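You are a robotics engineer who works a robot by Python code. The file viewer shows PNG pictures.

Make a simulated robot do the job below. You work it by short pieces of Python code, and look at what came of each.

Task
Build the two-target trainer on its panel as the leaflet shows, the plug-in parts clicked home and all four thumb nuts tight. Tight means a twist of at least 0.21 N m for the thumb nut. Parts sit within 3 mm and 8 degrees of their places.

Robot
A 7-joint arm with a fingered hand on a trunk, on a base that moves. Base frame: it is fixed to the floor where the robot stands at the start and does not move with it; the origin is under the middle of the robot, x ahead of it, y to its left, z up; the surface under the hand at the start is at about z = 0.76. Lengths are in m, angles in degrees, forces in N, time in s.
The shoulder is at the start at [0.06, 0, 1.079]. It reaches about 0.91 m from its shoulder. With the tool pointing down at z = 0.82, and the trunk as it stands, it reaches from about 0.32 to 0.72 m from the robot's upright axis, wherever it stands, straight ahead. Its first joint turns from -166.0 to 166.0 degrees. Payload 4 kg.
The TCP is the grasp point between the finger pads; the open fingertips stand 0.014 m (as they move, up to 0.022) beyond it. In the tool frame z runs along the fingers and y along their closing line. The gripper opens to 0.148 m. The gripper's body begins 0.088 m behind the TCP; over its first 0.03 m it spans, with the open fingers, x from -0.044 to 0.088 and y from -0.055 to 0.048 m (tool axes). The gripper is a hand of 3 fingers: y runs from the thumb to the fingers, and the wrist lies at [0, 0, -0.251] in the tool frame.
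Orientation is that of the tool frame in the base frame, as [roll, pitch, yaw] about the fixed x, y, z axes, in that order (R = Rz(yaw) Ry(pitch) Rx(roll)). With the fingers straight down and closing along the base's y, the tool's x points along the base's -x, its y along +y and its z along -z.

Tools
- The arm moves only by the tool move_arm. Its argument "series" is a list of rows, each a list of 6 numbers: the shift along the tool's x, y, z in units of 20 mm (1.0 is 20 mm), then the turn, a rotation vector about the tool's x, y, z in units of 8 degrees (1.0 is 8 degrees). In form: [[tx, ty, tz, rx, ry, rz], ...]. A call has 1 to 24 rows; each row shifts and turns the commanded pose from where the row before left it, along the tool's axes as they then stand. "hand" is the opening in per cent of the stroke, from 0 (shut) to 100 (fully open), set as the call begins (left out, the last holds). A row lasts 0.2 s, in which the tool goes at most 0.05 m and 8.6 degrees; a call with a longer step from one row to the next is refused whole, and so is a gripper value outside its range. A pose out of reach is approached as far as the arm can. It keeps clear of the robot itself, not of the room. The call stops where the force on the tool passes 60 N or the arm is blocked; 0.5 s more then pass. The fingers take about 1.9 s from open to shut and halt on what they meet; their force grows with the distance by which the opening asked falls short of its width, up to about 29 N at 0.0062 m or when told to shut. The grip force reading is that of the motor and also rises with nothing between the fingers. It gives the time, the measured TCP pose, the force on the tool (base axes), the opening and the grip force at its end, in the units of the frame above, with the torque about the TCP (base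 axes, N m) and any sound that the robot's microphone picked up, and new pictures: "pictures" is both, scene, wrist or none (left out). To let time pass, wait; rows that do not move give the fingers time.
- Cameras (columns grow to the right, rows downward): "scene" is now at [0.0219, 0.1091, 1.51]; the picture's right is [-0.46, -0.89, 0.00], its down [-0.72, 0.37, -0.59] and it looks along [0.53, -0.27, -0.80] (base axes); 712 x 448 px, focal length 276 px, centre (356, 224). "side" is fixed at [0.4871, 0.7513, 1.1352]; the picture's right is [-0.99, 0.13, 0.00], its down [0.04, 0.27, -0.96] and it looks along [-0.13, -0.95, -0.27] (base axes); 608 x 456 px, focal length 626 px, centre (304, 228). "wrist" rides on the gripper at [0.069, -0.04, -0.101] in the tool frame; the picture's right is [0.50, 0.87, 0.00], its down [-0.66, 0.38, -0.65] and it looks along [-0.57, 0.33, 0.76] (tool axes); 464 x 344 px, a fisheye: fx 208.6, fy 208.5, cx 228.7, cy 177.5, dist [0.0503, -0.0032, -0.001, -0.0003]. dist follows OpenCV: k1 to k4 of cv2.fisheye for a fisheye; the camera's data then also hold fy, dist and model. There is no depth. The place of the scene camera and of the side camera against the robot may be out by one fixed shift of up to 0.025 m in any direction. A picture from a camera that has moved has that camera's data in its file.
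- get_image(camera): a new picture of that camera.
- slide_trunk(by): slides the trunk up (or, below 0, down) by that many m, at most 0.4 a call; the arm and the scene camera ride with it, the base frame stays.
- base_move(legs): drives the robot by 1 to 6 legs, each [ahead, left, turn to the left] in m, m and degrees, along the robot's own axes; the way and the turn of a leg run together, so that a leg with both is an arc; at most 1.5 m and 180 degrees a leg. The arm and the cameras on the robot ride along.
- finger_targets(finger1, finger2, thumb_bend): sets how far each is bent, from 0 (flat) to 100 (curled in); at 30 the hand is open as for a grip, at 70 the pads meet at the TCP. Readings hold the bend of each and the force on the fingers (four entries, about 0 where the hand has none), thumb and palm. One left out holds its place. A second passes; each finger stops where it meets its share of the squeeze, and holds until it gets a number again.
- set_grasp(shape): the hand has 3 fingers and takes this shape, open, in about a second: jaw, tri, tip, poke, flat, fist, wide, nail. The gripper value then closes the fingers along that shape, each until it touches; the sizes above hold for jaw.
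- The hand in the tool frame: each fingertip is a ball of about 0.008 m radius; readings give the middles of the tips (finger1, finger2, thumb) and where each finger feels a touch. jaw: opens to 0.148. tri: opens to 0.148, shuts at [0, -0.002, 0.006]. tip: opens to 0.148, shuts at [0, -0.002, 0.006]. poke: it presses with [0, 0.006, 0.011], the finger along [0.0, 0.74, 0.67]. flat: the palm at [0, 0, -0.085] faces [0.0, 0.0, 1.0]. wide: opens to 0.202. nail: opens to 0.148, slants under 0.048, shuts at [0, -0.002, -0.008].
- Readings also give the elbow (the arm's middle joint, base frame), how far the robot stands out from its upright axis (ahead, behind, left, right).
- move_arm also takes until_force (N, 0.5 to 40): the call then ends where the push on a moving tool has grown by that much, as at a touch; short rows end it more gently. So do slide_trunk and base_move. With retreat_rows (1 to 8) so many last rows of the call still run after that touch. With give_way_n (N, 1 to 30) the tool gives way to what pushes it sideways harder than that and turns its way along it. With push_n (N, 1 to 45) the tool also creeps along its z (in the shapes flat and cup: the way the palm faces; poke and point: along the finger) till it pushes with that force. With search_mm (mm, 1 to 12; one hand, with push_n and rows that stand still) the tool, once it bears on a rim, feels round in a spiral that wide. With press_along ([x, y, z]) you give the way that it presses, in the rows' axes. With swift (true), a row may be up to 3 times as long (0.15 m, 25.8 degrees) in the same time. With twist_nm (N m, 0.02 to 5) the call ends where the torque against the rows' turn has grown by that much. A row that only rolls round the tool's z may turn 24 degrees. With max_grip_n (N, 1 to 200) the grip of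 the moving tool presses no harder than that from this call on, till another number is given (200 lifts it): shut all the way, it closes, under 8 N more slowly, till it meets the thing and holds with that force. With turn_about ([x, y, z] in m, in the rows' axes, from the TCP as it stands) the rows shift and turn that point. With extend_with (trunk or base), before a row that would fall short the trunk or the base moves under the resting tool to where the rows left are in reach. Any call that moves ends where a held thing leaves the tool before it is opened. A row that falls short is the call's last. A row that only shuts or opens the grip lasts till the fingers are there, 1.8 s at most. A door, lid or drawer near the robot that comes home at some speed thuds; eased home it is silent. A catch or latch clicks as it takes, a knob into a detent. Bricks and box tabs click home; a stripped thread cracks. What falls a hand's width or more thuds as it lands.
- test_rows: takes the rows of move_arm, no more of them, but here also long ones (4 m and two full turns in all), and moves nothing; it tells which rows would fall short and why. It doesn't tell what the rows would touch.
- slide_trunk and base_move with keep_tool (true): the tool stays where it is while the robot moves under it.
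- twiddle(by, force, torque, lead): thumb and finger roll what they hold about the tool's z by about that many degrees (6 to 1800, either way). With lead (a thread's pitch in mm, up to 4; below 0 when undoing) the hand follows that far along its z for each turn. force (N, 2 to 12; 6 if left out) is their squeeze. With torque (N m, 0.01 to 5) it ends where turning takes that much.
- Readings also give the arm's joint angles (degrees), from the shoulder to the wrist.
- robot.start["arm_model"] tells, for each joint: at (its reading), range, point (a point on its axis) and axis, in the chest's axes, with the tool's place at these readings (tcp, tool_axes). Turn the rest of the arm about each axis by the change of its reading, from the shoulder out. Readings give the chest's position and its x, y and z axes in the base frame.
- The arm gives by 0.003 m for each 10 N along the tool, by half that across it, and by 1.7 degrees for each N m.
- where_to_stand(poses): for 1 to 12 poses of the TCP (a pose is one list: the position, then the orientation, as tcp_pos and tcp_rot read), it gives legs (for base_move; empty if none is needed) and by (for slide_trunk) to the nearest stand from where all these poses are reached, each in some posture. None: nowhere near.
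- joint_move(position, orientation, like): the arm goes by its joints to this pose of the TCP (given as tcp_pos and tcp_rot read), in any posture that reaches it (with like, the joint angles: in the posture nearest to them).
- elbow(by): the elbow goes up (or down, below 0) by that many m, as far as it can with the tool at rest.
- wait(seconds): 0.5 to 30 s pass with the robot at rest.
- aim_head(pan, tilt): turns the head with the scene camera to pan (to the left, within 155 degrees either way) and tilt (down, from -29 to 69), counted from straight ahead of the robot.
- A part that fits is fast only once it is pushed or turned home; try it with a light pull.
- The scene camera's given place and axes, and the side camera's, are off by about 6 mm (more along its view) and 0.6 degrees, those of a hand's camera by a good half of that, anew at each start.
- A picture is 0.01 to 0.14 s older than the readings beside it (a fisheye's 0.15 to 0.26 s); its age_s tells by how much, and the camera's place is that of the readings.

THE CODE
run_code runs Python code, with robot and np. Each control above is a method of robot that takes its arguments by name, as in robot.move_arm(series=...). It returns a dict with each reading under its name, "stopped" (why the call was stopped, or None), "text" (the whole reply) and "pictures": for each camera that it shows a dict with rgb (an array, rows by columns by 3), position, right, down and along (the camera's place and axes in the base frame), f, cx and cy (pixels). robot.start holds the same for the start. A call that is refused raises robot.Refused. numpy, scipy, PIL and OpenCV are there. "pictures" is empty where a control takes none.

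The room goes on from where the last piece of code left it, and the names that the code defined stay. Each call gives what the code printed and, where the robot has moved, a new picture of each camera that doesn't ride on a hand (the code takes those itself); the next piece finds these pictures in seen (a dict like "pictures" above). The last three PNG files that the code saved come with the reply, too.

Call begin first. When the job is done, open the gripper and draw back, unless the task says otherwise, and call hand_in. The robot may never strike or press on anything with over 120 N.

Request:
begin()

```text
The code runs in /workdir/runs/start0.
t: 0.0
tcp_pos: [0.4553, 0.0879, 1.109]
tcp_rot: [-179.9, 0.0, -180.0]
force: [0.0, 0.4, -0.7]
torque: [-0.01, -0.03, -0.03]
width: 0.1479
gripper_force: 0.0
shape: jaw
bend: [30.0, 30.0, 30.0]
finger forces: [0.1, 0.0, 0.0, 0.0, 0.1, 0.0]
fingertips: [[0.0713, 0.0407, 0.0067], [-0.0708, 0.0406, 0.0059], [-0.0005, -0.0818, 0.0063]]
joint angles: [-6.4, 8.1, 6.9, 97.0, -1.0, 75.0, -76.5]
elbow: [0.1403, 0.0152, 1.4087]
trunk travel left (down, up): [-0.514, 0.076]
robot x, y, heading: [-0.001, 0.0011, 0.1]
stands out: [0.538, 0.285, 0.306, 0.261]
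chest position: [0.0003, 0.0004, 1.0787]
chest axes: [[1.0, 0.0, 0.0], [0.0, 1.0, -0.0001], [0.0, 0.0001, 1.0]]
head pan, tilt: [-27.2, 53.5]
at 0 s; pictures: scene, side
```

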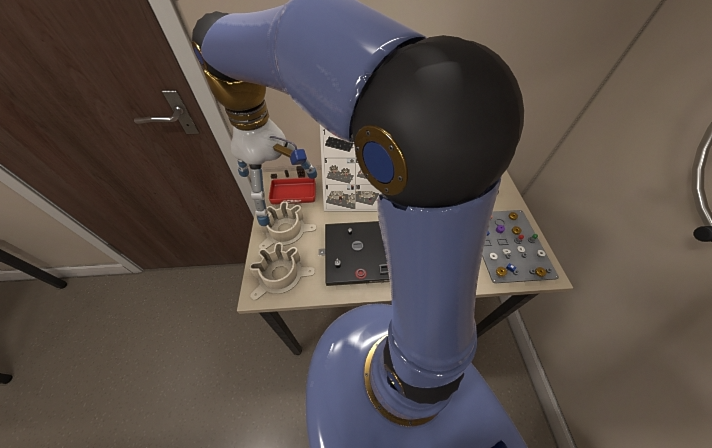

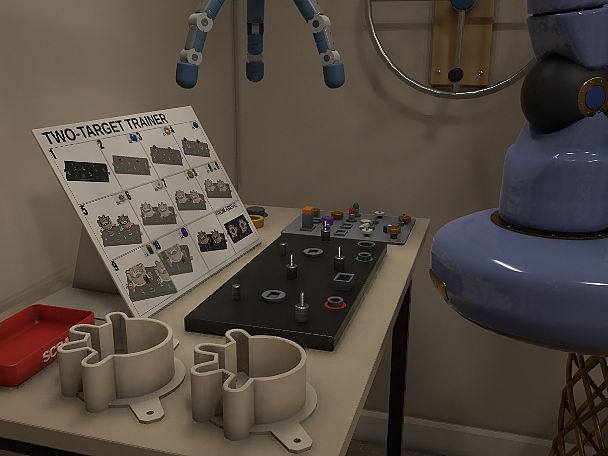

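```python
import numpy as np, cv2, os, time
from PIL import Image
print({k:(v if k not in('pictures','text') else '...') for k,v in robot.start.items()})
for k,v in robot.start['pictures'].items():
    print(k,{a:b for a,b in v.items() if a!='rgb'})
r=robot.get_image(camera='wrist')
print(r.keys())
print(r['text'])
w=r['pictures']['wrist']
print({a:b for a,b in w.items() if a!='rgb'})
def save(img,name,s=2):
    im=Image.fromarray(np.asarray(img).astype(np.uint8))
    im=im.resize((int(im.width*s),int(im.height*s)),Image.BICUBIC)
    im.save(name)
save(w['rgb'],'w.png',2.5)
save(robot.start['pictures']['side']['rgb'][90:330,20:290],'side.png',4)
print(os.getcwd())
```

```text
{'stopped': None, 'text': '...', 't': 0.0, 'tcp_pos': [0.4553, 0.0879, 1.109], 'tcp_rot': [-179.9, 0.0, -180.0], 'force': [0.0, 0.4, -0.7], 'torque': [-0.01, -0.03, -0.03], 'width': 0.1479, 'gripper_force': 0.0, 'shape': 'jaw', 'bend': [30.0, 30.0, 30.0], 'finger forces': [0.1, 0.0, 0.0, 0.0, 0.1, 0.0], 'fingertips': [[0.0713, 0.0407, 0.0067], [-0.0708, 0.0406, 0.0059], [-0.0005, -0.0818, 0.0063]], 'joint angles': [-6.4, 8.1, 6.9, 97.0, -1.0, 75.0, -76.5], 'elbow': [0.1403, 0.0152, 1.4087], 'trunk travel left (down, up)': [-0.514, 0.076], 'robot x, y, heading': [-0.001, 0.0011, 0.1], 'stands out': [0.538, 0.285, 0.306, 0.261], 'chest position': [0.0003, 0.0004, 1.0787], 'chest axes': [[1.0, 0.0, 0.0], [0.0, 1.0, -0.0001], [0.0, 0.0001, 1.0]], 'head pan, tilt': [-27.2, 53.5], 'pictures': '...', 'arm_model': {'at': [-6.35, 8.05, 6.94, 97.03, -1.02, 74.96, -76.48], 'range': [[-164.0, 164.0], [-84.0, 118.0], [-147.0, 147.0], [2.0, 147.0], [-164.0, 164.0], [-115.0, 115.0], [-172.0, 172.0]], 'point': [[0.06, -0.0001, -0.1617], [0.06, -0.0001, 0.0002], [0.074, 0.0015, 0.1002], [0.142, 0.0135, 0.3284], [0.2485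, 0.0383, 0.3368], [0.4551, 0.0879, 0.2799], [0.4551, 0.0879, 0.2099]], 'axis': [[0.0, 0.0001, -1.0], [-0.1107, 0.9939, 0.0001], [0.1392, 0.0154, 0.9901], [-0.2287, 0.9733, 0.017], [0.9392, 0.2252, -0.2591], [-0.2332, 0.9724, -0.0001], [0.0004, -0.0001, -1.0]], 'slides': [False, False, False, False, False, False, False], 'tcp': [0.4552, 0.0878, 0.0292], 'tool_axes': [[-1.0, 0.0005, -0.0004], [0.0005, 1.0, -0.0001], [0.0004, -0.0001, -1.0]]}}
scene {'position': array([0.0219, 0.1091, 1.51  ]), 'right': array([-4.569e-01, -8.895e-01,  1.000e-04]), 'down': array([-0.7152,  0.3673, -0.5946]), 'along': array([ 0.5289, -0.2718, -0.804 ]), 'f': 275.7, 'cx': 356.0, 'cy': 224.0, 'age_s': 0.018}
wrist {'position': array([0.387 , 0.0488, 1.2072]), 'right': array([-4.993e-01,  8.664e-01, -4.000e-04]), 'down': array([0.6554, 0.378 , 0.654 ]), 'along': array([ 0.5668,  0.3262, -0.7565]), 'f': 208.6, 'cx': 228.7, 'cy': 177.5, 'fy': 208.5, 'dist': array([ 0.0503, -0.0032, -0.001 , -0.0003]), 'model': 'fisheye', 'age_s': 0.184}
side {'position': array([0.4871, 0.7513, 1.1352]), 'right': array([-0.9915,  0.1301,  0.    ]), 'down': array([ 0.0356,  0.2716, -0.9617]), 'along': array([-0.1251, -0.9536, -0.274 ]), 'f': 626.4, 'cx': 304.0, 'cy': 228.0, 'age_s': 0.034}
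dict_keys(['stopped', 'text', 'taken', 'pictures'])
taken
{'position': array([0.387 , 0.0488, 1.2072]), 'right': array([-4.993e-01,  8.664e-01, -4.000e-04]), 'down': array([0.6554, 0.378 , 0.654 ]), 'along': array([ 0.5668,  0.3262, -0.7565]), 'f': 208.6, 'cx': 228.7, 'cy': 177.5, 'fy': 208.5, 'dist': array([ 0.0503, -0.0032, -0.001 , -0.0003]), 'model': 'fisheye', 'age_s': 0.184}
/workdir/runs/start0
at 0 s; pictures: w.png, side.png
```

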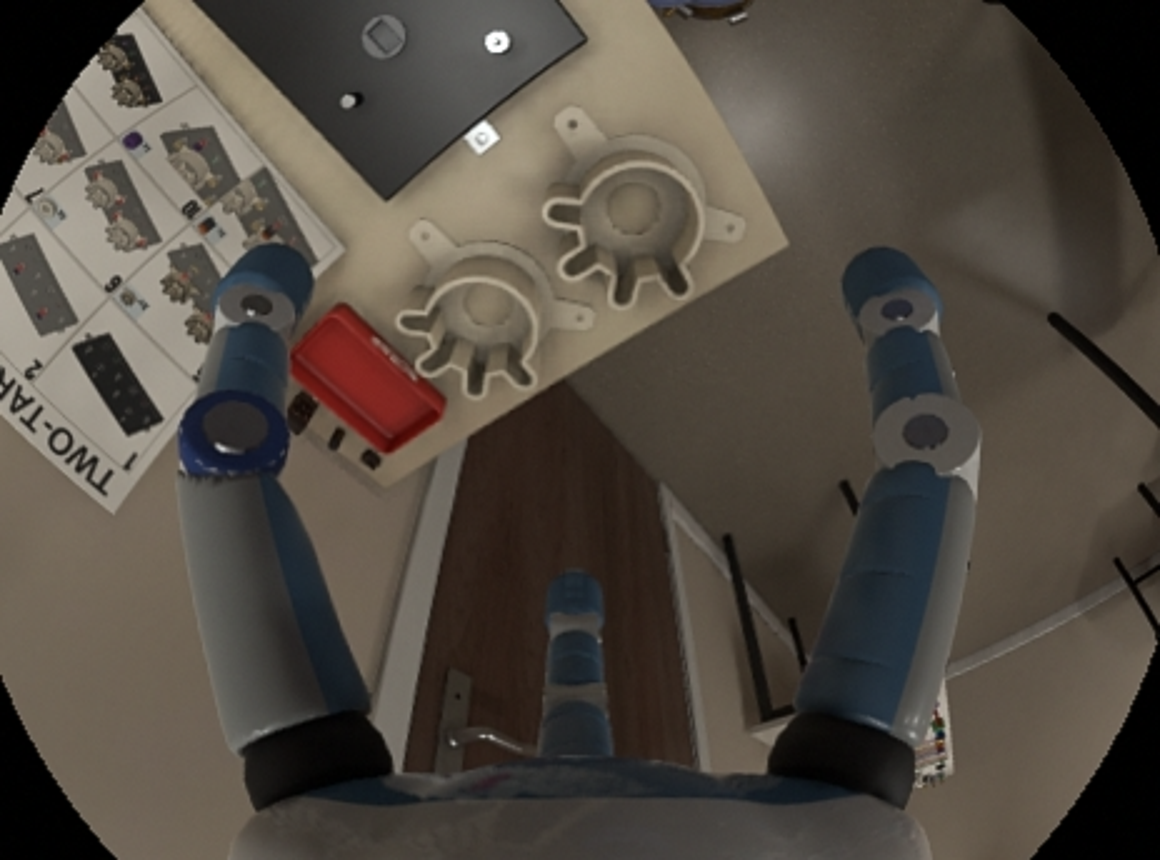

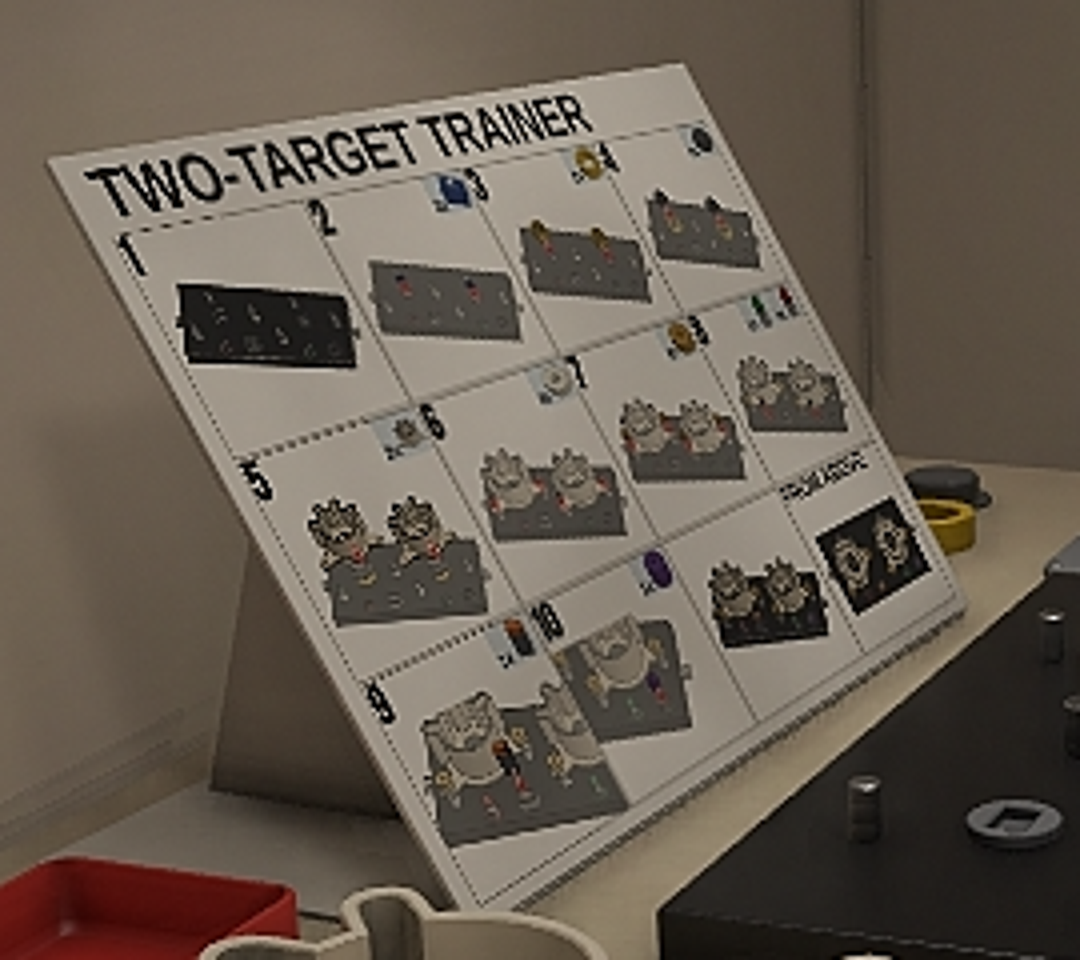

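```python
lib = r'''
import numpy as np, cv2, pickle, time
from PIL import Image, ImageDraw
from scipy.spatial.transform import Rotation as Rot
np.set_printoptions(precision=4,suppress=True,linewidth=150)
def save(img,name,s=2):
    im=Image.fromarray(np.clip(np.asarray(img),0,255).astype(np.uint8))
    im=im.resize((int(im.width*s),int(im.height*s)),Image.BICUBIC)
    im.save(name)
def camR(c): return np.array([c['right'],c['down'],c['along']]).T
def ray(c,u,v):
    x=(u-c['cx'])/c['f']; y=(v-c['cy'])/c.get('fy',c['f'])
    if c.get('model')=='fisheye':
        rd=np.hypot(x,y); k=c['dist']; th=rd
        for _ in range(10):
            f=th*(1+k[0]*th**2+k[1]*th**4+k[2]*th**6+k[3]*th**8)-rd
            df=1+3*k[0]*th**2+5*k[1]*th**4+7*k[2]*th**6+9*k[3]*th**8
            th-=f/df
        s=np.sin(th)/max(rd,1e-9)
        d=np.array([x*s,y*s,np.cos(th)])
    else:
        d=np.array([x,y,1.]); d/=np.linalg.norm(d)
    return camR(c)@d
def proj(c,P):
    P=np.asarray(P,float); q=(P-c['position'])@camR(c)
    if c.get('model')=='fisheye':
        r=np.hypot(q[...,0],q[...,1]); th=np.arctan2(r,q[...,2]); k=c['dist']
        td=th*(1+k[0]*th**2+k[1]*th**4+k[2]*th**6+k[3]*th**8)
        td=np.where(th>1.6,10,td)
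        s=td/np.maximum(r,1e-12)
        return np.stack([c['cx']+c['f']*q[...,0]*s,c['cy']+c['fy']*q[...,1]*s],-1)
    return np.stack([c['cx']+c['f']*q[...,0]/q[...,2],c['cy']+c['f']*q[...,1]/q[...,2]],-1)
def onz(c,u,v,z):
    d=ray(c,u,v); t=(z-c['position'][2])/d[2]; return c['position']+t*d
def tri(obs):
    A=np.zeros((3,3)); b=np.zeros(3)
    for c,u,v in obs:
        d=ray(c,u,v); M=np.eye(3)-np.outer(d,d); A+=M; b+=M@c['position']
    P=np.linalg.solve(A,b)
    return P,[np.round(proj(c,P)-[u,v],1) for c,u,v in obs]
def warp(c,P):
    uv=proj(c,P).astype(np.float32)
    return cv2.remap(np.ascontiguousarray(c['rgb']),uv[...,0],uv[...,1],cv2.INTER_CUBIC)
def planeview(c,o,ex,ey,w,h,ppm):
    xs=(np.arange(int(w*ppm))+.5)/ppm; ys=(np.arange(int(h*ppm))+.5)/ppm
    X,Y=np.meshgrid(xs,ys)
    P=np.asarray(o)+X[...,None]*np.asarray(ex)+Y[...,None]*np.asarray(ey)
    return warp(c,P)
def gam(img,g=0.7): return (255*(img/255.)**g).astype(np.uint8)
def top(c,cx,cy,z,half=0.05,px=900,grid=0.01,g=0.8,marks=(),hy=None):
    # up = +x, left = +y
    hy=hy or half
    ppm=px/(2*hy)
    img=gam(planeview(c,[cx+half,cy+hy,z],[0,-1,0],[-1,0,0],2*hy,2*half,ppm),g)
    im=Image.fromarray(img); d=ImageDraw.Draw(im,'RGBA')
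    if grid:
        for x in np.arange(np.ceil((cx-half)/grid)*grid,cx+half,grid):
            v=(cx+half-x)*ppm; d.line([(0,v),(im.width,v)],fill=(0,255,255,60)); d.text((2,v),'%.3f'%x,fill=(255,255,0))
        for y in np.arange(np.ceil((cy-hy)/grid)*grid,cy+hy,grid):
            u=(cy+hy-y)*ppm; d.line([(u,0),(u,im.height)],fill=(0,255,255,60)); d.text((u+1,2),'%.3f'%y,fill=(255,255,0))
    for m in marks:
        u=(cy+hy-m[1])*ppm; v=(cx+half-m[0])*ppm
        d.line([(u-6,v),(u+6,v)],fill=(255,0,255)); d.line([(u,v-6),(u,v+6)],fill=(255,0,255))
        if len(m)>2 and m[2]:
            rr=m[2]*ppm; d.ellipse([u-rr,v-rr,u+rr,v+rr],outline=(255,0,255,160))
    return np.array(im)
def crop(c,u0,v0,u1,v1,s=4,g=0.8,step=20,pts=()):
    img=gam(c['rgb'][v0:v1,u0:u1],g)
    im=Image.fromarray(img).resize((int((u1-u0)*s),int((v1-v0)*s)),Image.BICUBIC); d=ImageDraw.Draw(im,'RGBA')
    if step:
        for u in range((u0//step+1)*step,u1,step):
            x=(u-u0+.5)*s; d.line([(x,0),(x,im.height)],fill=(0,255,255,45)); d.text((x+1,1),str(u),fill=(255,255,0))
        for v in range((v0//step+1)*step,v1,step):
            y=(v-v0+.5)*s; d.line([(0,y),(im.width,y)],fill=(0,255,255,45)); d.text((1,y),str(v),fill=(255,255,0))
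    for P in pts:
        u,v=proj(c,P); x=(u-u0+.5)*s; y=(v-v0+.5)*s
        d.ellipse([x-1.5,y-1.5,x+1.5,y+1.5],fill=(255,0,255))
    return np.array(im)
def RM(rpy): return Rot.from_euler('xyz',rpy,degrees=True).as_matrix()
def RPY(R): return Rot.from_matrix(R).as_euler('xyz',degrees=True)
def Rz(a): return Rot.from_euler('z',a,degrees=True).as_matrix()
def Rx(a): return Rot.from_euler('x',a,degrees=True).as_matrix()
def Ry(a): return Rot.from_euler('y',a,degrees=True).as_matrix()
def DOWN(a=0): return Rz(a)@np.diag([-1.,1,-1])
'''
open('lib.py','w').write(lib); exec(lib)
S0=robot.start['pictures']
sc,sd,w0=S0['scene'],S0['side'],w
save(crop(sc,230,100,590,320,3.5),'a.png',1)
save(crop(sd,150,170,450,370,4),'b.png',1)
print('panel corner far-left',tri([(sd,186,318),(w0,390/2.5,199/2.5),(sc,325,224)]))
print('panel corner near-left',tri([(sd,333,336),(w0,585/2.5,38/2.5),(sc,325,283)]))
print('leaflet TL',tri([(sd,32,129.5),(w0,115/2.5,512/2.5)]))
print('leaflet BL',tri([(w0,345/2.5,248/2.5),(sc,324,211)]))
print('table near-left',tri([(w0,788/2.5,243/2.5),(sc,237,310)]))
print(onz(sc,573,288,0.76), onz(sc,491,281,0.765),onz(sc,558,277,0.765),onz(sc,525,210,0.765))
print(onz(sd,262,241,0.762))
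```

```text
panel corner far-left (array([ 0.5441, -0.0374,  0.7888]), [array([-0.7,  0.2]), array([-3. , -2.6]), array([-2.3,  0.5])])
panel corner near-left (array([0.3592, 0.0416, 0.7864]), [array([-1.6,  1.8]), array([-0.9, -4.7]), array([-2.4, -0.8])])
leaflet TL (array([ 0.7328, -0.116 ,  1.0316]), [array([1.2, 1.9]), array([-0.6,  1.5])])
leaflet BL (array([ 0.63  , -0.0689,  0.7419]), [array([-2.3, -0.6]), array([-1.4,  0.8])])
table near-left (array([0.4098, 0.2871, 0.7567]), [array([-1. , -2.7]), array([-2.4, -0.7])])
[ 0.0245 -0.5969  0.76  ] [ 0.1483 -0.3984  0.765 ] [ 0.0679 -0.5829  0.765 ] [ 0.2965 -0.6956  0.765 ]
[ 0.4136 -0.4633  0.762 ]
at 0 s; pictures: a.png, b.png
```

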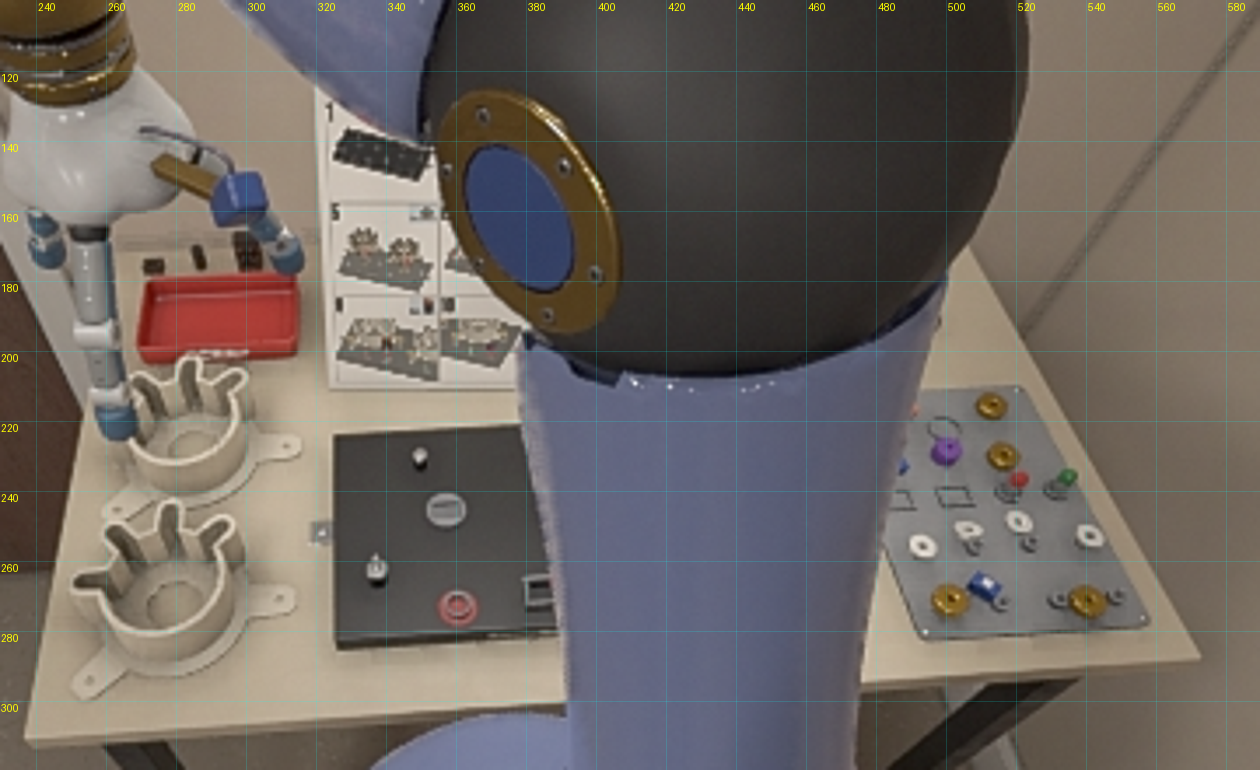

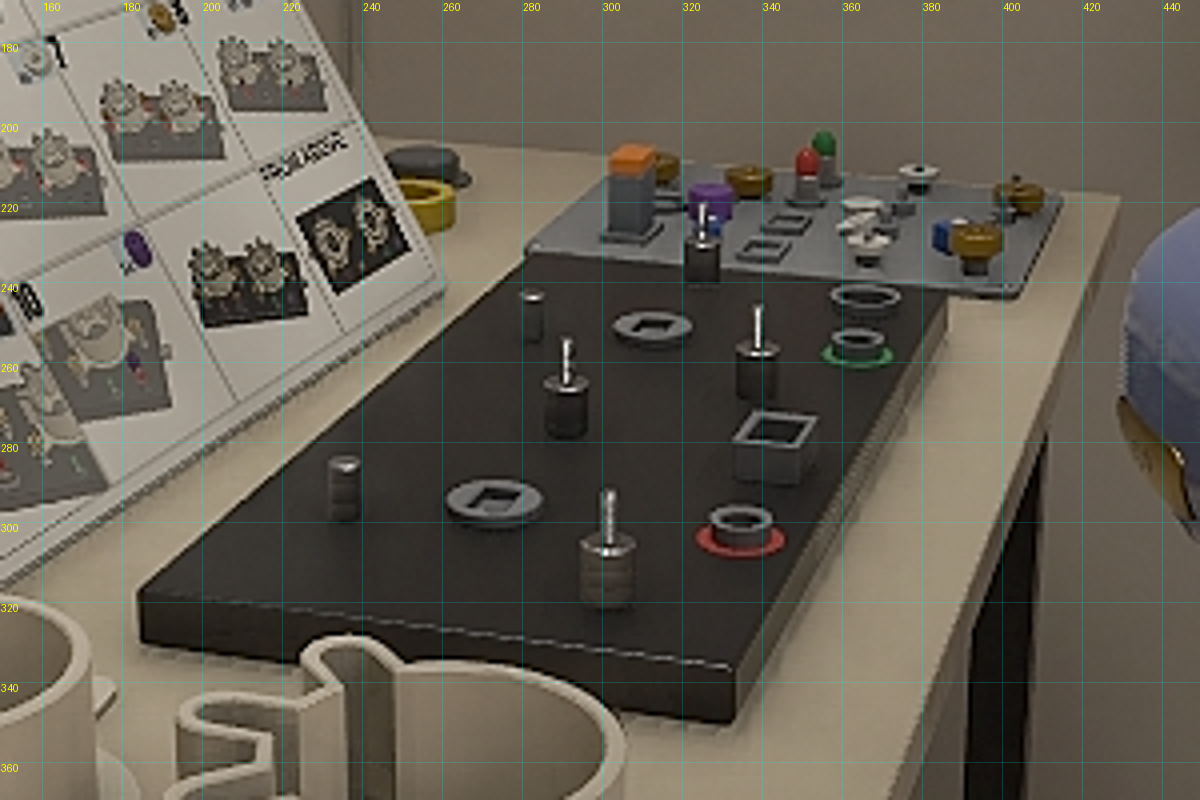

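```python
ims=[]
for pan,tilt in [(-100,50),(-155,55),(110,55),(-27,50)]:
    r=robot.aim_head(pan=pan,tilt=tilt); ims.append(r['pictures']['scene']['rgb'])
save(np.vstack([np.hstack(ims[:2]),np.hstack(ims[2:])]),'a.png',1)
print(r['text'])
```

```text
t: 10.2
tcp_pos: [0.4553, 0.088, 1.109]
tcp_rot: [-179.9, 0.0, -180.0]
force: [-0.2, -0.5, 1.2]
torque: [0.0, 0.01, 0.02]
width: 0.1479
gripper_force: 0.1
shape: jaw
bend: [30.0, 30.0, 30.0]
finger forces: [0.1, 0.0, 0.0, 0.0, 0.0, 0.0]
fingertips: [[0.0713, 0.0407, 0.0067], [-0.0708, 0.0406, 0.0059], [-0.0005, -0.0818, 0.0063]]
joint angles: [-6.4, 8.1, 6.9, 97.0, -1.0, 75.0, -76.5]
elbow: [0.1403, 0.0152, 1.4087]
trunk travel left (down, up): [-0.514, 0.076]
robot x, y, heading: [-0.001, 0.0011, 0.1]
stands out: [0.538, 0.285, 0.305, 0.261]
chest position: [0.0003, 0.0004, 1.0787]
chest axes: [[1.0, 0.0, 0.0], [0.0, 1.0, -0.0001], [0.0, 0.0001, 1.0]]
head pan, tilt: [-27.1, 49.9]
at 10 s; pictures: scene, side, a.png
```

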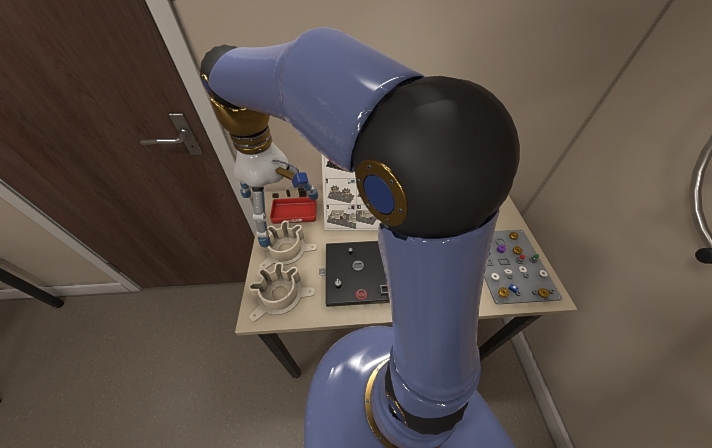

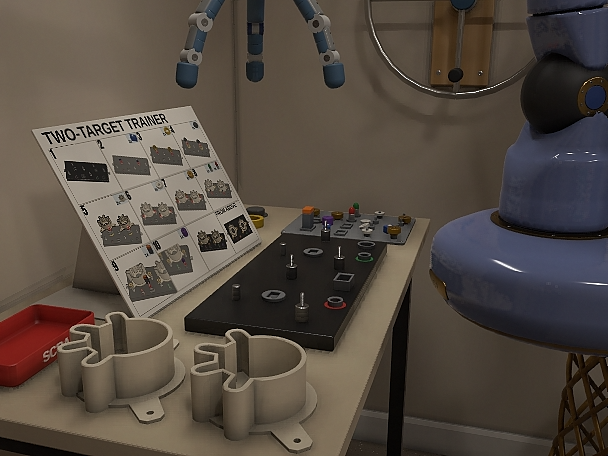

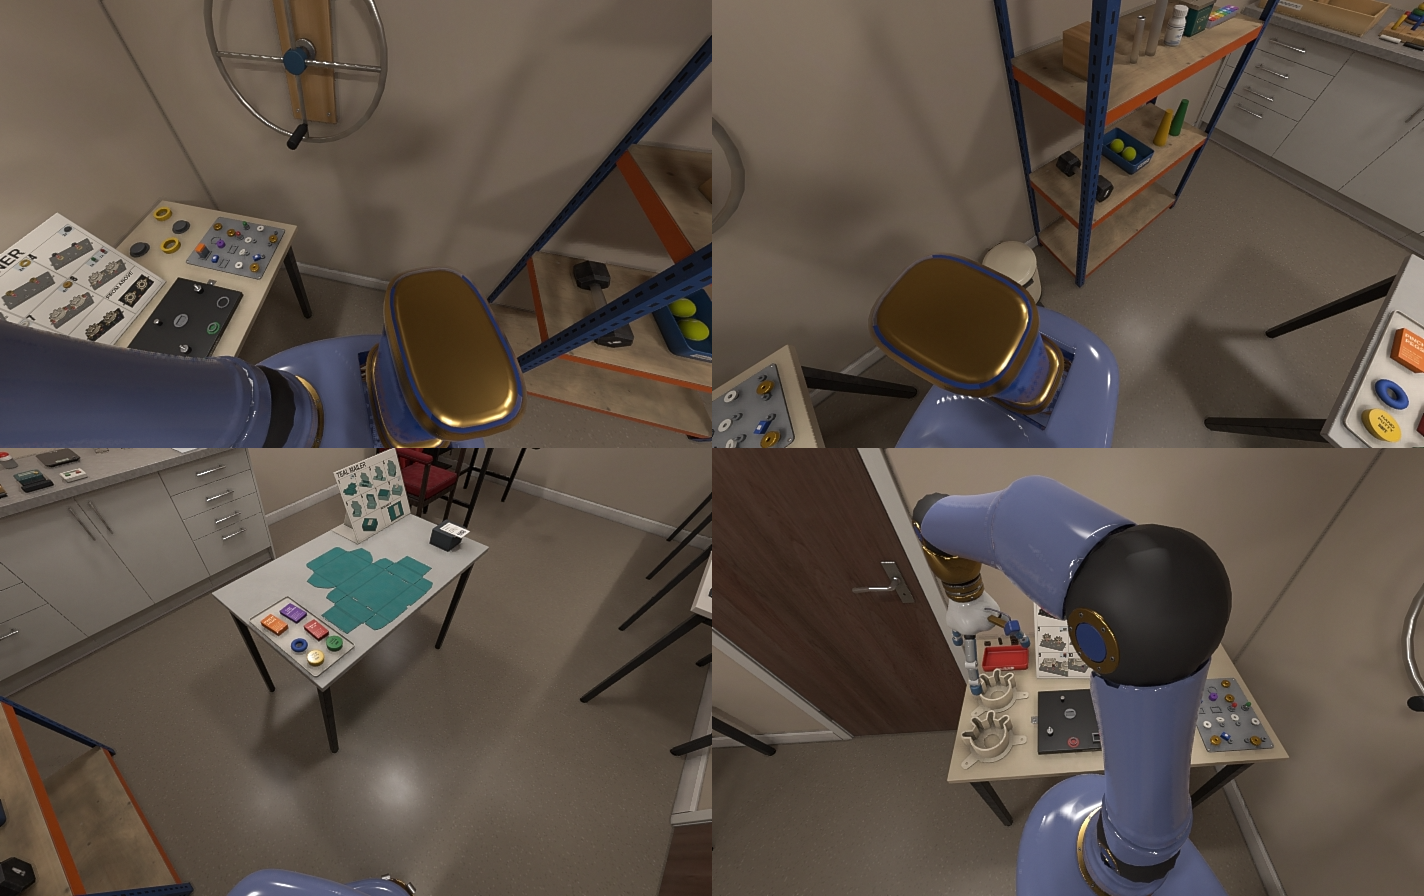

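```python
lib2 = r'''
TH=-23.5
WB=Rz(-TH)  # base -> work
def cw(c):
    c=dict(c)
    for k in ('position','right','down','along'): c[k]=WB@np.asarray(c[k],float)
    return c
class St: pass
st=St(); st.log=[]; st.pics=[]
def upd(r):
    st.r=r; st.p=WB@np.array(r['tcp_pos']); st.R=WB@RM(r['tcp_rot'])
    st.F=WB@np.array(r['force']); st.T=WB@np.array(r['torque'])
    return r
def ori(R):
    z=R[:,2]; yaw=np.degrees(np.arctan2(-R[1,0],-R[0,0]))
    return 'yaw %.1f z %s'%(yaw,np.round(z,3))
def show(tag='',full=False):
    r=st.r
    extra={k:v for k,v in r.items() if k not in ('stopped','text','t','tcp_pos','tcp_rot','force','torque','width','gripper_force','shape','bend','finger forces','fingertips','joint angles','elbow','trunk travel left (down, up)','robot x, y, heading','stands out','chest position','chest axes','head pan, tilt','pictures')}
    print(tag,'t',r['t'],'p',st.p,ori(st.R),'F',np.round(st.F,1),'T',np.round(st.T,2),'w',r['width'],'g',r['gripper_force'],'stop:',r['stopped'],extra if extra else '')
    if full: print('   tips',r['fingertips'],'ff',r['finger forces'],'bend',r['bend'],'q',r['joint angles'],'chest',r['chest position'])
def mv(rows,**kw):
    kw.setdefault('pictures','none')
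    r=robot.move_arm(series=[[float(x) for x in row] for row in rows],**kw); upd(r); return r
def mkrows(p0,R0,p1,R1,step=0.03,astep=8,n=None):
    rv=Rot.from_matrix(R0.T@R1).as_rotvec()
    if n is None: n=int(max(1,np.ceil(np.linalg.norm(p1-p0)/step-1e-6),np.ceil(np.degrees(np.linalg.norm(rv))/astep-1e-6)))
    rows=[]; R=R0.copy(); dR=Rot.from_rotvec(rv/n).as_matrix()
    for i in range(n):
        rows.append(list(R.T@((p1-p0)/n)/0.02)+list(np.degrees(rv/n)/8)); R=R@dR
    return rows
def go(p=None,R=None,step=0.03,astep=8,still=0,n=None,**kw):
    # from the tracked commanded pose
    p1=st.cp.copy() if p is None else np.array(p,float); R1=st.cR.copy() if R is None else R
    rows=mkrows(st.cp,st.cR,p1,R1,step,astep,n)+[[0]*6]*still
    for i in range(0,len(rows),24):
        r=mv(rows[i:i+24],**kw)
        if r['stopped']:
            sync(); return r
    st.cp,st.cR=p1,R1
    if kw.get('push_n') or kw.get('give_way_n'): sync()
    return r
def sync(): st.cp,st.cR=st.p.copy(),st.R.copy()
def pic(cam='wrist',wait=0):
    if wait: upd(robot.wait(seconds=wait))
    c=cw(robot.get_image(camera=cam)['pictures'][cam]); c['p']=st.p.copy(); c['R']=st.R.copy(); c['cam']=cam
    c['tips']=st.r['fingertips']; c['id']=len(st.pics)
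    st.pics.append(c); return c
def basepose(p,R): return [float(x) for x in WB.T@np.array(p)],[float(x) for x in RPY(WB.T@R)]
def test(p,R):
    rows=mkrows(st.cp,st.cR,np.array(p,float),R,0.1,20)
    return robot.test_rows(series=[[float(x) for x in r] for r in rows])['text']
'''
open('lib2.py','w').write(lib2); exec(lib2)
r=robot.aim_head(pan=-80,tilt=55); upd(r); show(full=True)
d=WB.T@np.array([-0.06,-0.08,0])
r=robot.base_move(legs=[[float(d[0]),float(d[1]),0]]); upd(r); sync(); show(full=True); print(r['robot x, y, heading'])
s1=cw(r['pictures']['scene'])
save(top(s1,0.55,-0.35,0.765,half=0.32,px=1000,grid=0.05),'a.png',1)
```

```text
t 11.8 p [0.3824 0.2623 1.109 ] yaw 23.5 z [ 0.001 -0.002 -1.   ] F [-0.1  0.2  0.5] T [-0.02  0.01  0.  ] w 0.1479 g 0.1 stop: None 
   tips [[0.0713, 0.0407, 0.0067], [-0.0708, 0.0406, 0.0059], [-0.0005, -0.0818, 0.0063]] ff [0.1, 0.1, 0.0, 0.0, 0.0, 0.0] bend [30.0, 30.0, 30.0] q [-6.4, 8.1, 6.9, 97.0, -1.0, 75.0, -76.5] chest [0.0003, 0.0004, 1.0787]
 t 13.3 p [0.3228 0.1795 1.1085] yaw 23.4 z [ 0.001 -0.002 -1.   ] F [-0.  -0.4  0.3] T [ 0.01 -0.01  0.  ] w 0.1479 g 0.2 stop: None 
   tips [[0.0713, 0.0407, 0.0067], [-0.0708, 0.0406, 0.0059], [-0.0005, -0.0818, 0.0063]] ff [0.0, 0.0, 0.1, 0.0, 0.1, 0.0] bend [30.0, 30.0, 30.0] q [-6.4, 8.0, 6.9, 97.0, -1.0, 75.0, -76.5] chest [-0.0888, -0.0529, 1.0788]
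[-0.0898, -0.0528, -0.2]
at 13 s; pictures: scene, side, a.png
```

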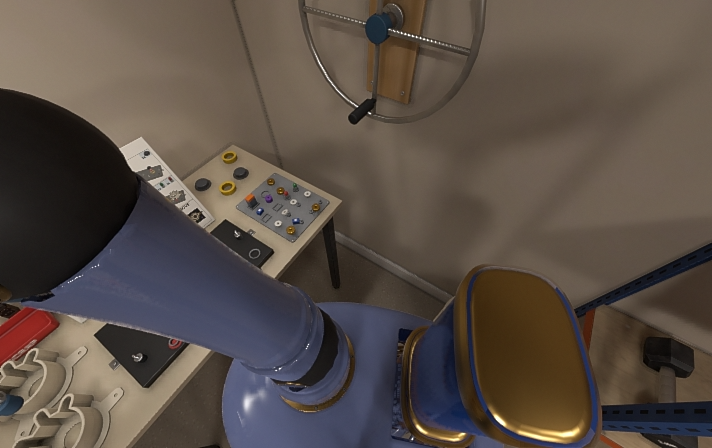

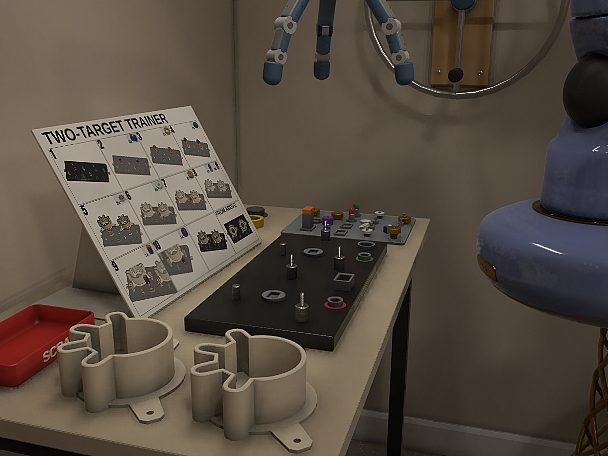

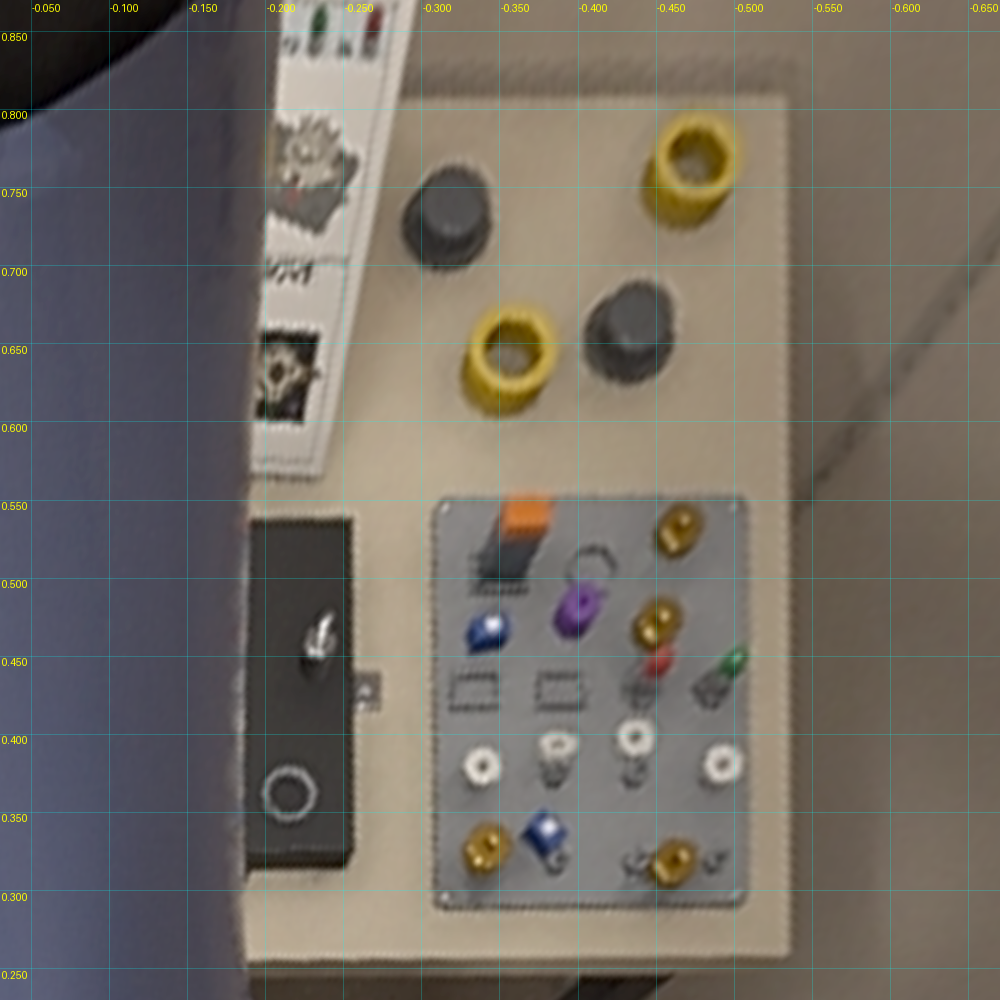

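```python
CAMT=np.array([0.069,-0.04,-0.101])
Rl=Ry(-45)@DOWN(-30)
nL=np.array([-0.874,0,0.486]); uL=np.array([0.486,0,0.874]); oL=np.array([0.568,-0.03,0.762])
def campose(cp,R): return np.array(cp)-R@CAMT
p=campose(oL+0.17*uL+0.27*nL+[0,0.1,0],Rl); print(p,Rl[:,2]); print(test(p,Rl))
go(p,Rl); show(full=True)
c1=pic(wait=0.5)
go(campose(oL+0.17*uL+0.27*nL+[0,-0.1,0],Rl),Rl); show(full=True)
c2=pic(wait=0.5)
save(crop(c1,0,0,464,344,2.7),'a.png',1);save(crop(c2,0,0,464,344,2.7),'b.png',1)
```

```text
[0.5425 0.0701 1.0268] [ 0.7071  0.     -0.7071]
every row is in reach
fingertips at the last pose, as now bent (base frame): [[0.532, -0.078, 0.993], [0.583, -0.178, 1.08], [0.475, -0.208, 0.993]]
 t 15.5 p [0.543  0.0677 1.0254] yaw -39.1 z [ 0.704  0.005 -0.71 ] F [ 0.8  0.7 -0.1] T [0.02 0.01 0.  ] w 0.1479 g 0.1 stop: None {"joints allow a turn about the tool's z of": [280.0, -200.0]}
   tips [[0.0713, 0.0407, 0.0067], [-0.0708, 0.0406, 0.0059], [-0.0005, -0.0818, 0.0063]] ff [0.0, 0.0, 0.1, 0.0, 0.1, 0.0] bend [30.0, 30.0, 30.0] q [-22.0, 18.0, -30.8, 116.5, -39.8, 6.7, -2.5] chest [-0.0884, -0.0524, 1.0788]
 t 17.8 p [ 0.5428 -0.1298  1.026 ] yaw -39.1 z [ 0.706  0.003 -0.708] F [-1.3 -0.6  0.5] T [-0.03 -0.01  0.02] w 0.1479 g 0.1 stop: None {"joints allow a turn about the tool's z of": [320.0, -170.0]}
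   tips [[0.0713, 0.0407, 0.0067], [-0.0708, 0.0406, 0.0059], [-0.0005, -0.0818, 0.0063]] ff [0.0, 0.1, 0.1, 0.0, 0.0, 0.1] bend [30.0, 30.0, 30.0] q [68.5, 16.8, 39.0, 119.4, -35.2, 3.7, -37.5] chest [-0.0859, -0.0528, 1.0792]
at 18 s; pictures: scene, side, a.png, b.png
```

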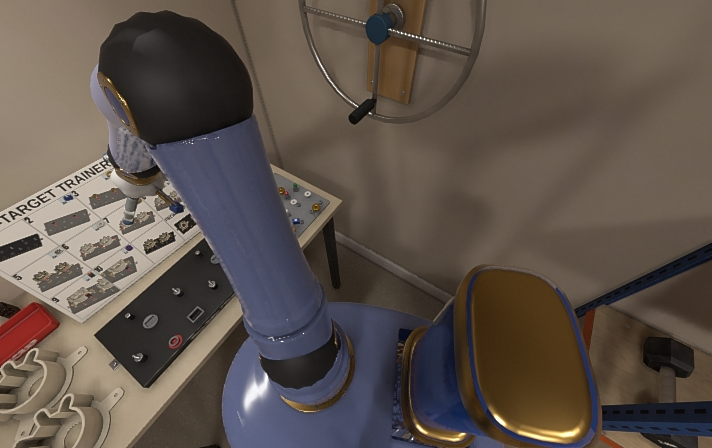

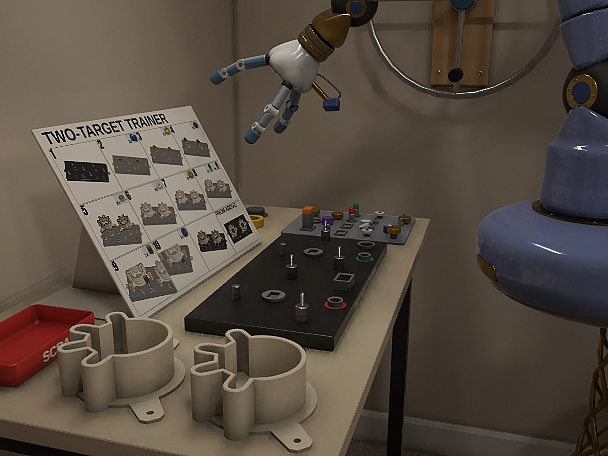

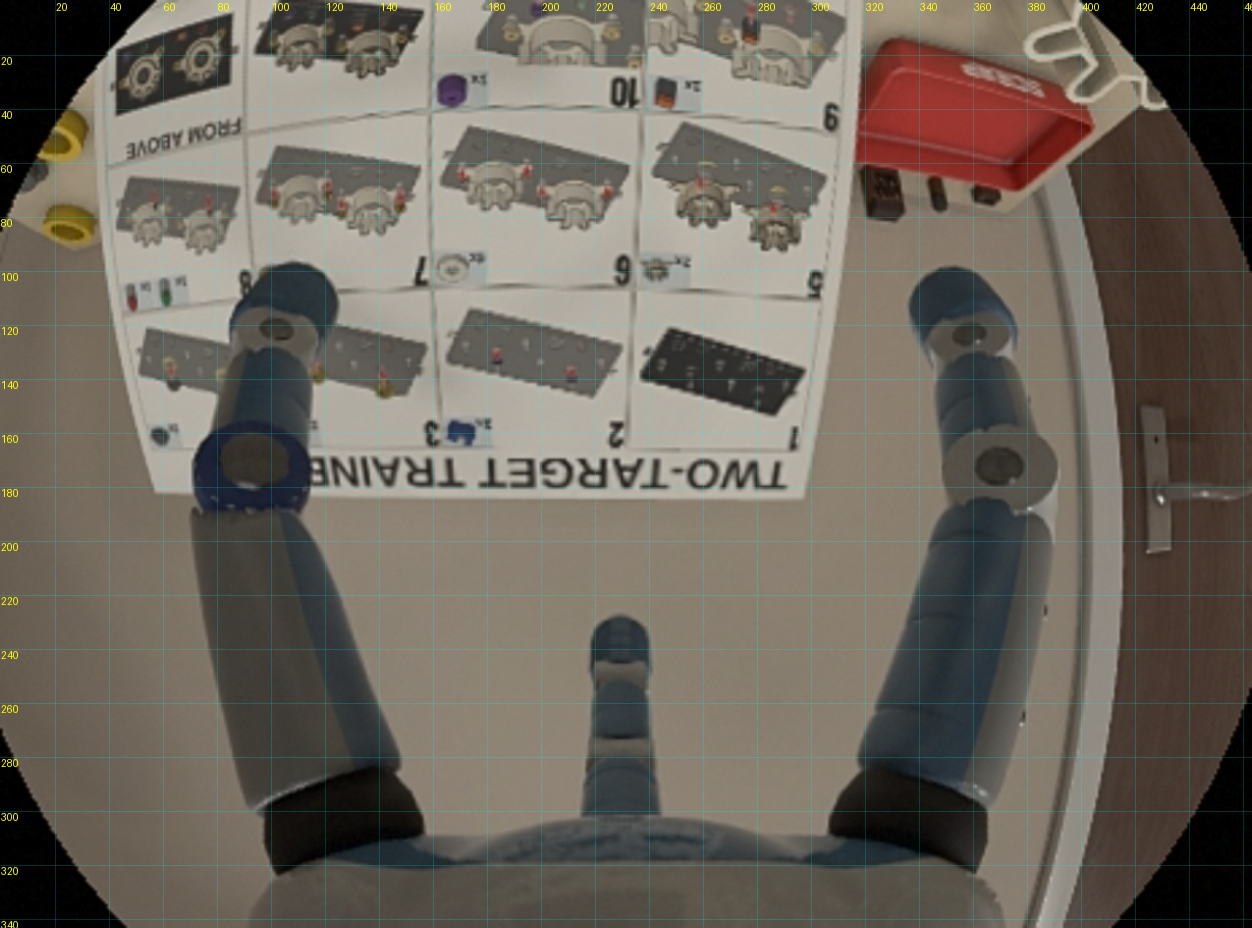

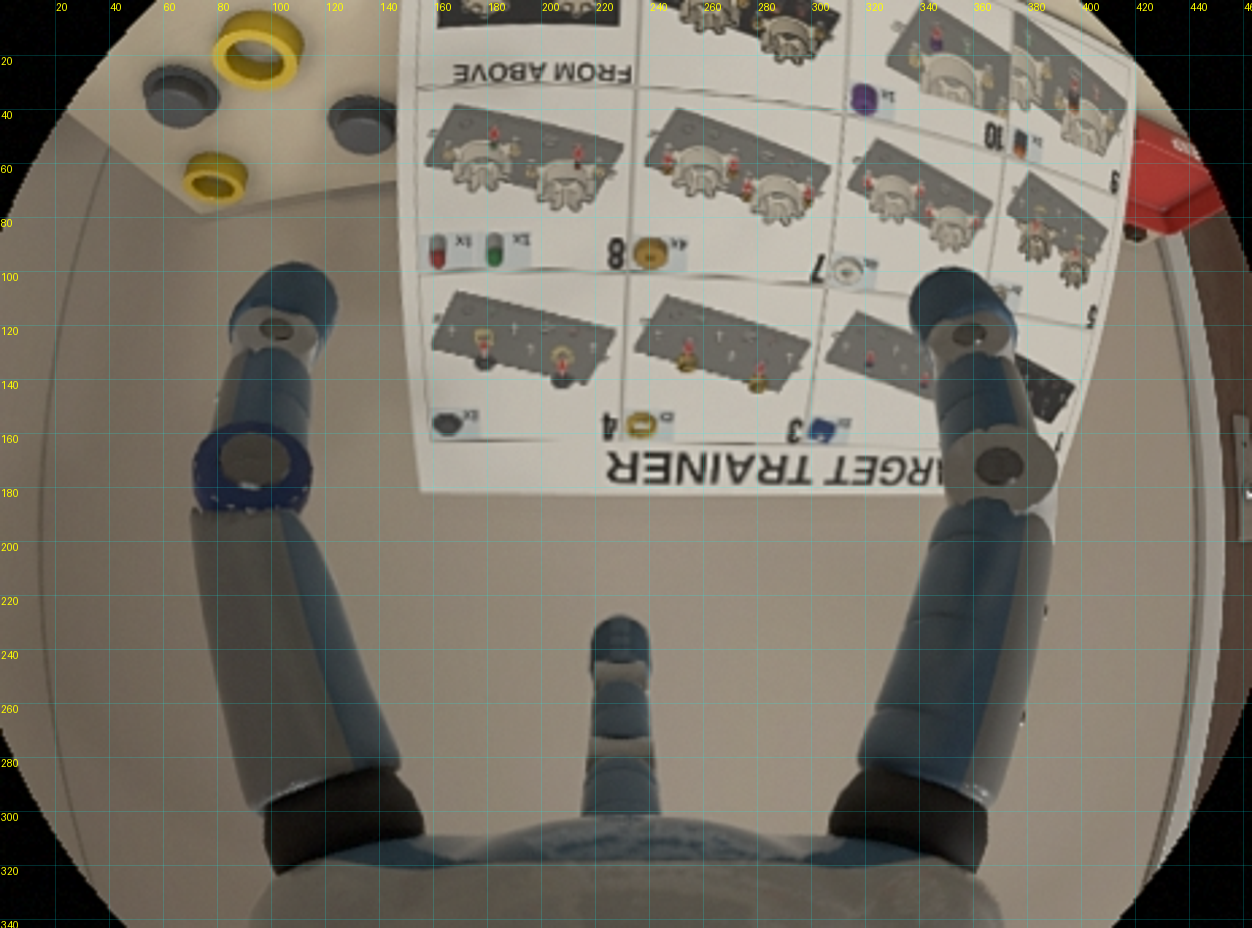

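```python
def px(x,y,s=2.7,u0=0,v0=0): return (x/s-.5+u0,y/s-.5+v0)
P1,e=tri([(c1,*px(155,492)),(c2,*px(420,491))]);print(P1,e)
P2,e=tri([(c1,*px(431,112)),(c2,*px(843,116))]);print(P2,e)
P3,e=tri([(c1,*px(637,290)),(c2,*px(990,305))]);print(P3,e)
P4,e=tri([(c1,*px(246,135)),(c2,*px(636,90))]);print(P4,e)
P5,e=tri([(c1,*px(434,289)),(c2,*px(826,285))]);print(P5,e)
P6,e=tri([(c1,*px(803,498)),(cw(sd),32,129.5)]);print(P6,e)
PP=np.array([P1,P2,P3,P4,P5,P6]); m=PP.mean(0); n=np.linalg.svd(PP-m)[2][2]; n*=np.sign(n[2]); print(n,(PP-m)@n, (m-oL)@nL)
```

```text
[ 0.7152 -0.2397  1.0239] [array([0.1, 0.2]), array([-0. , -0.3])]
[ 0.6272 -0.02    0.8477] [array([0.1, 0.1]), array([-0.1, -0.1])]
[0.6717 0.0778 0.9258] [array([ 0. , -1.3]), array([-0.1,  1.1])]
[ 0.6202 -0.121   0.8469] [array([0.1, 0.3]), array([-0.1, -0.4])]
[ 0.6713 -0.0236  0.923 ] [array([ 0. , -0.5]), array([-0.1,  0.5])]
[0.7295 0.1743 1.0293] [array([-0.2,  1.9]), array([0.2, 2.3])]
[-0.8788  0.0269  0.4765] [ 0.0002 -0.0006  0.0002  0.0025 -0.0035  0.0013] -0.008350863424739284
at 18 s; pictures: none, as the robot has not moved
```

```python
nL=n; rL=np.cross([0,0,1],nL); rL/=np.linalg.norm(rL); 
if rL[1]>0: rL=-rL
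uL=np.cross(nL,rL); uL*=np.sign(uL[2]); oL=P5-((P5-m)@nL)*nL  # crossing of middle column line and the line between rows 1 and 2
print(rL,uL,[(np.round((P-oL)@rL,3),np.round((P-oL)@uL,3)) for P in PP])
Rl=Rz(-1.7)@Ry(-40)@DOWN(-30)
tips=np.array(st.r['fingertips'])
cells={}
def cellc(i):
    row,col=divmod(i-1,4); return oL+rL*(col-1.5)*0.1+uL*(0.5-row)*0.089
def lookcell(i,D=0.18):
    cp=cellc(i)+nL*D; p=campose(cp,Rl)
    clr=min(((p+tips@Rl.T)-oL)@nL)-0.008
    assert clr>0.015,clr
    go(p,Rl); c=pic(wait=0.6); cells[i]=c; return clr
def cellimg(i,c=None,ppm=6000):
    c=c or cells[i]
    return gam(planeview(c,cellc(i)-rL*0.053+uL*0.047,rL,-uL,0.106,0.094,ppm),0.85)
for i in [4,3,2,1]:
    print(i,lookcell(i)); show()
save(np.vstack([np.hstack([cellimg(1),cellimg(2)]),np.hstack([cellimg(3),cellimg(4)])]),'a.png',1)
```

```text
[-0.0306 -0.9995  0.    ] [ 0.4763 -0.0146  0.8792] [(np.float64(0.215), np.float64(0.113)), (np.float64(-0.002), np.float64(-0.087)), (np.float64(-0.101), np.float64(0.001)), (np.float64(0.099), np.float64(-0.09)), (np.float64(0.0), np.float64(0.0)), (np.float64(-0.2), np.float64(0.118))]
Traceback (most recent call last):
  File "code7", line 20, in <module>
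    print(i,lookcell(i)); show()
            ~~~~~~~~^^^
  File "code7", line 14, in lookcell
    assert clr>0.015,clr
           ^^^^^^^^^
AssertionError: 0.013312692701997423
at 18 s; pictures: none, as the robot has not moved
```

```python
mv([[0]*6]*2,hand=5); show(full=True)
tips=np.array(st.r['fingertips'])
Rl=Rz(-1.7)@Ry(-42)@DOWN(-30)
for i in [4,3,2,1]:
    print(i,lookcell(i,0.158)); show()
save(np.vstack([np.hstack([cellimg(1),cellimg(2)]),np.hstack([cellimg(3),cellimg(4)])]),'a.png',1)
save(cells[2]['rgb'],'b.png',2)
```

```text
t 21.8 p [ 0.5426 -0.13    1.0257] yaw -39.2 z [ 0.706  0.002 -0.708] F [ 0.9 -0.7 -0.8] T [ 0.05 -0.01 -0.01] w 0.0078 g 0.0 stop: None {'mean force': [-0.05, 0.07, 0.01], "joints allow a turn about the tool's z of": [320.0, -170.0]}
   tips [[0.0059, 0.002, 0.0033], [-0.0059, 0.0021, 0.0027], [0.0005, -0.0084, 0.004]] ff [0.0, 0.0, 0.0, 0.0, 0.0, 0.0] bend [71.0, 71.0, 68.0] q [68.3, 16.8, 38.7, 119.4, -35.2, 3.6, -37.3] chest [-0.086, -0.0529, 1.0792]
4 0.023533435601890425
 t 23.9 p [ 0.673  -0.1741  1.0171] yaw -39.4 z [ 0.669 -0.015 -0.743] F [ 0.3  0.5 -0.2] T [-0.04  0.01 -0.02] w 0.0084 g 0.1 stop: None {'mean force': [-0.01, 0.12, 0.29]}
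3 0.023533435601890362
 t 25.7 p [ 0.6784 -0.0721  1.0175] yaw -39.4 z [ 0.669 -0.015 -0.743] F [-0.5 -0.3  0.5] T [ 0.06 -0.03 -0.03] w 0.0084 g 0.0 stop: None {'mean force': [0.17, 0.05, -0.12]}
2 0.0235334356018903
 t 27.5 p [0.682  0.0281 1.0167] yaw -39.4 z [ 0.669 -0.015 -0.743] F [-0.1 -0.   0.6] T [ 0.06 -0.01  0.01] w 0.0084 g 0.0 stop: None {'mean force': [0.25, -0.07, 0.03]}
1 0.02353343560189043
 t 29.4 p [0.6821 0.1247 1.0177] yaw -39.4 z [ 0.669 -0.015 -0.743] F [0.5 0.4 0.4] T [0.01 0.   0.02] w 0.0084 g 0.0 stop: None {'mean force': [0.0, 0.19, 0.02]}
at 29 s; pictures: scene, side, a.png, b.png
```

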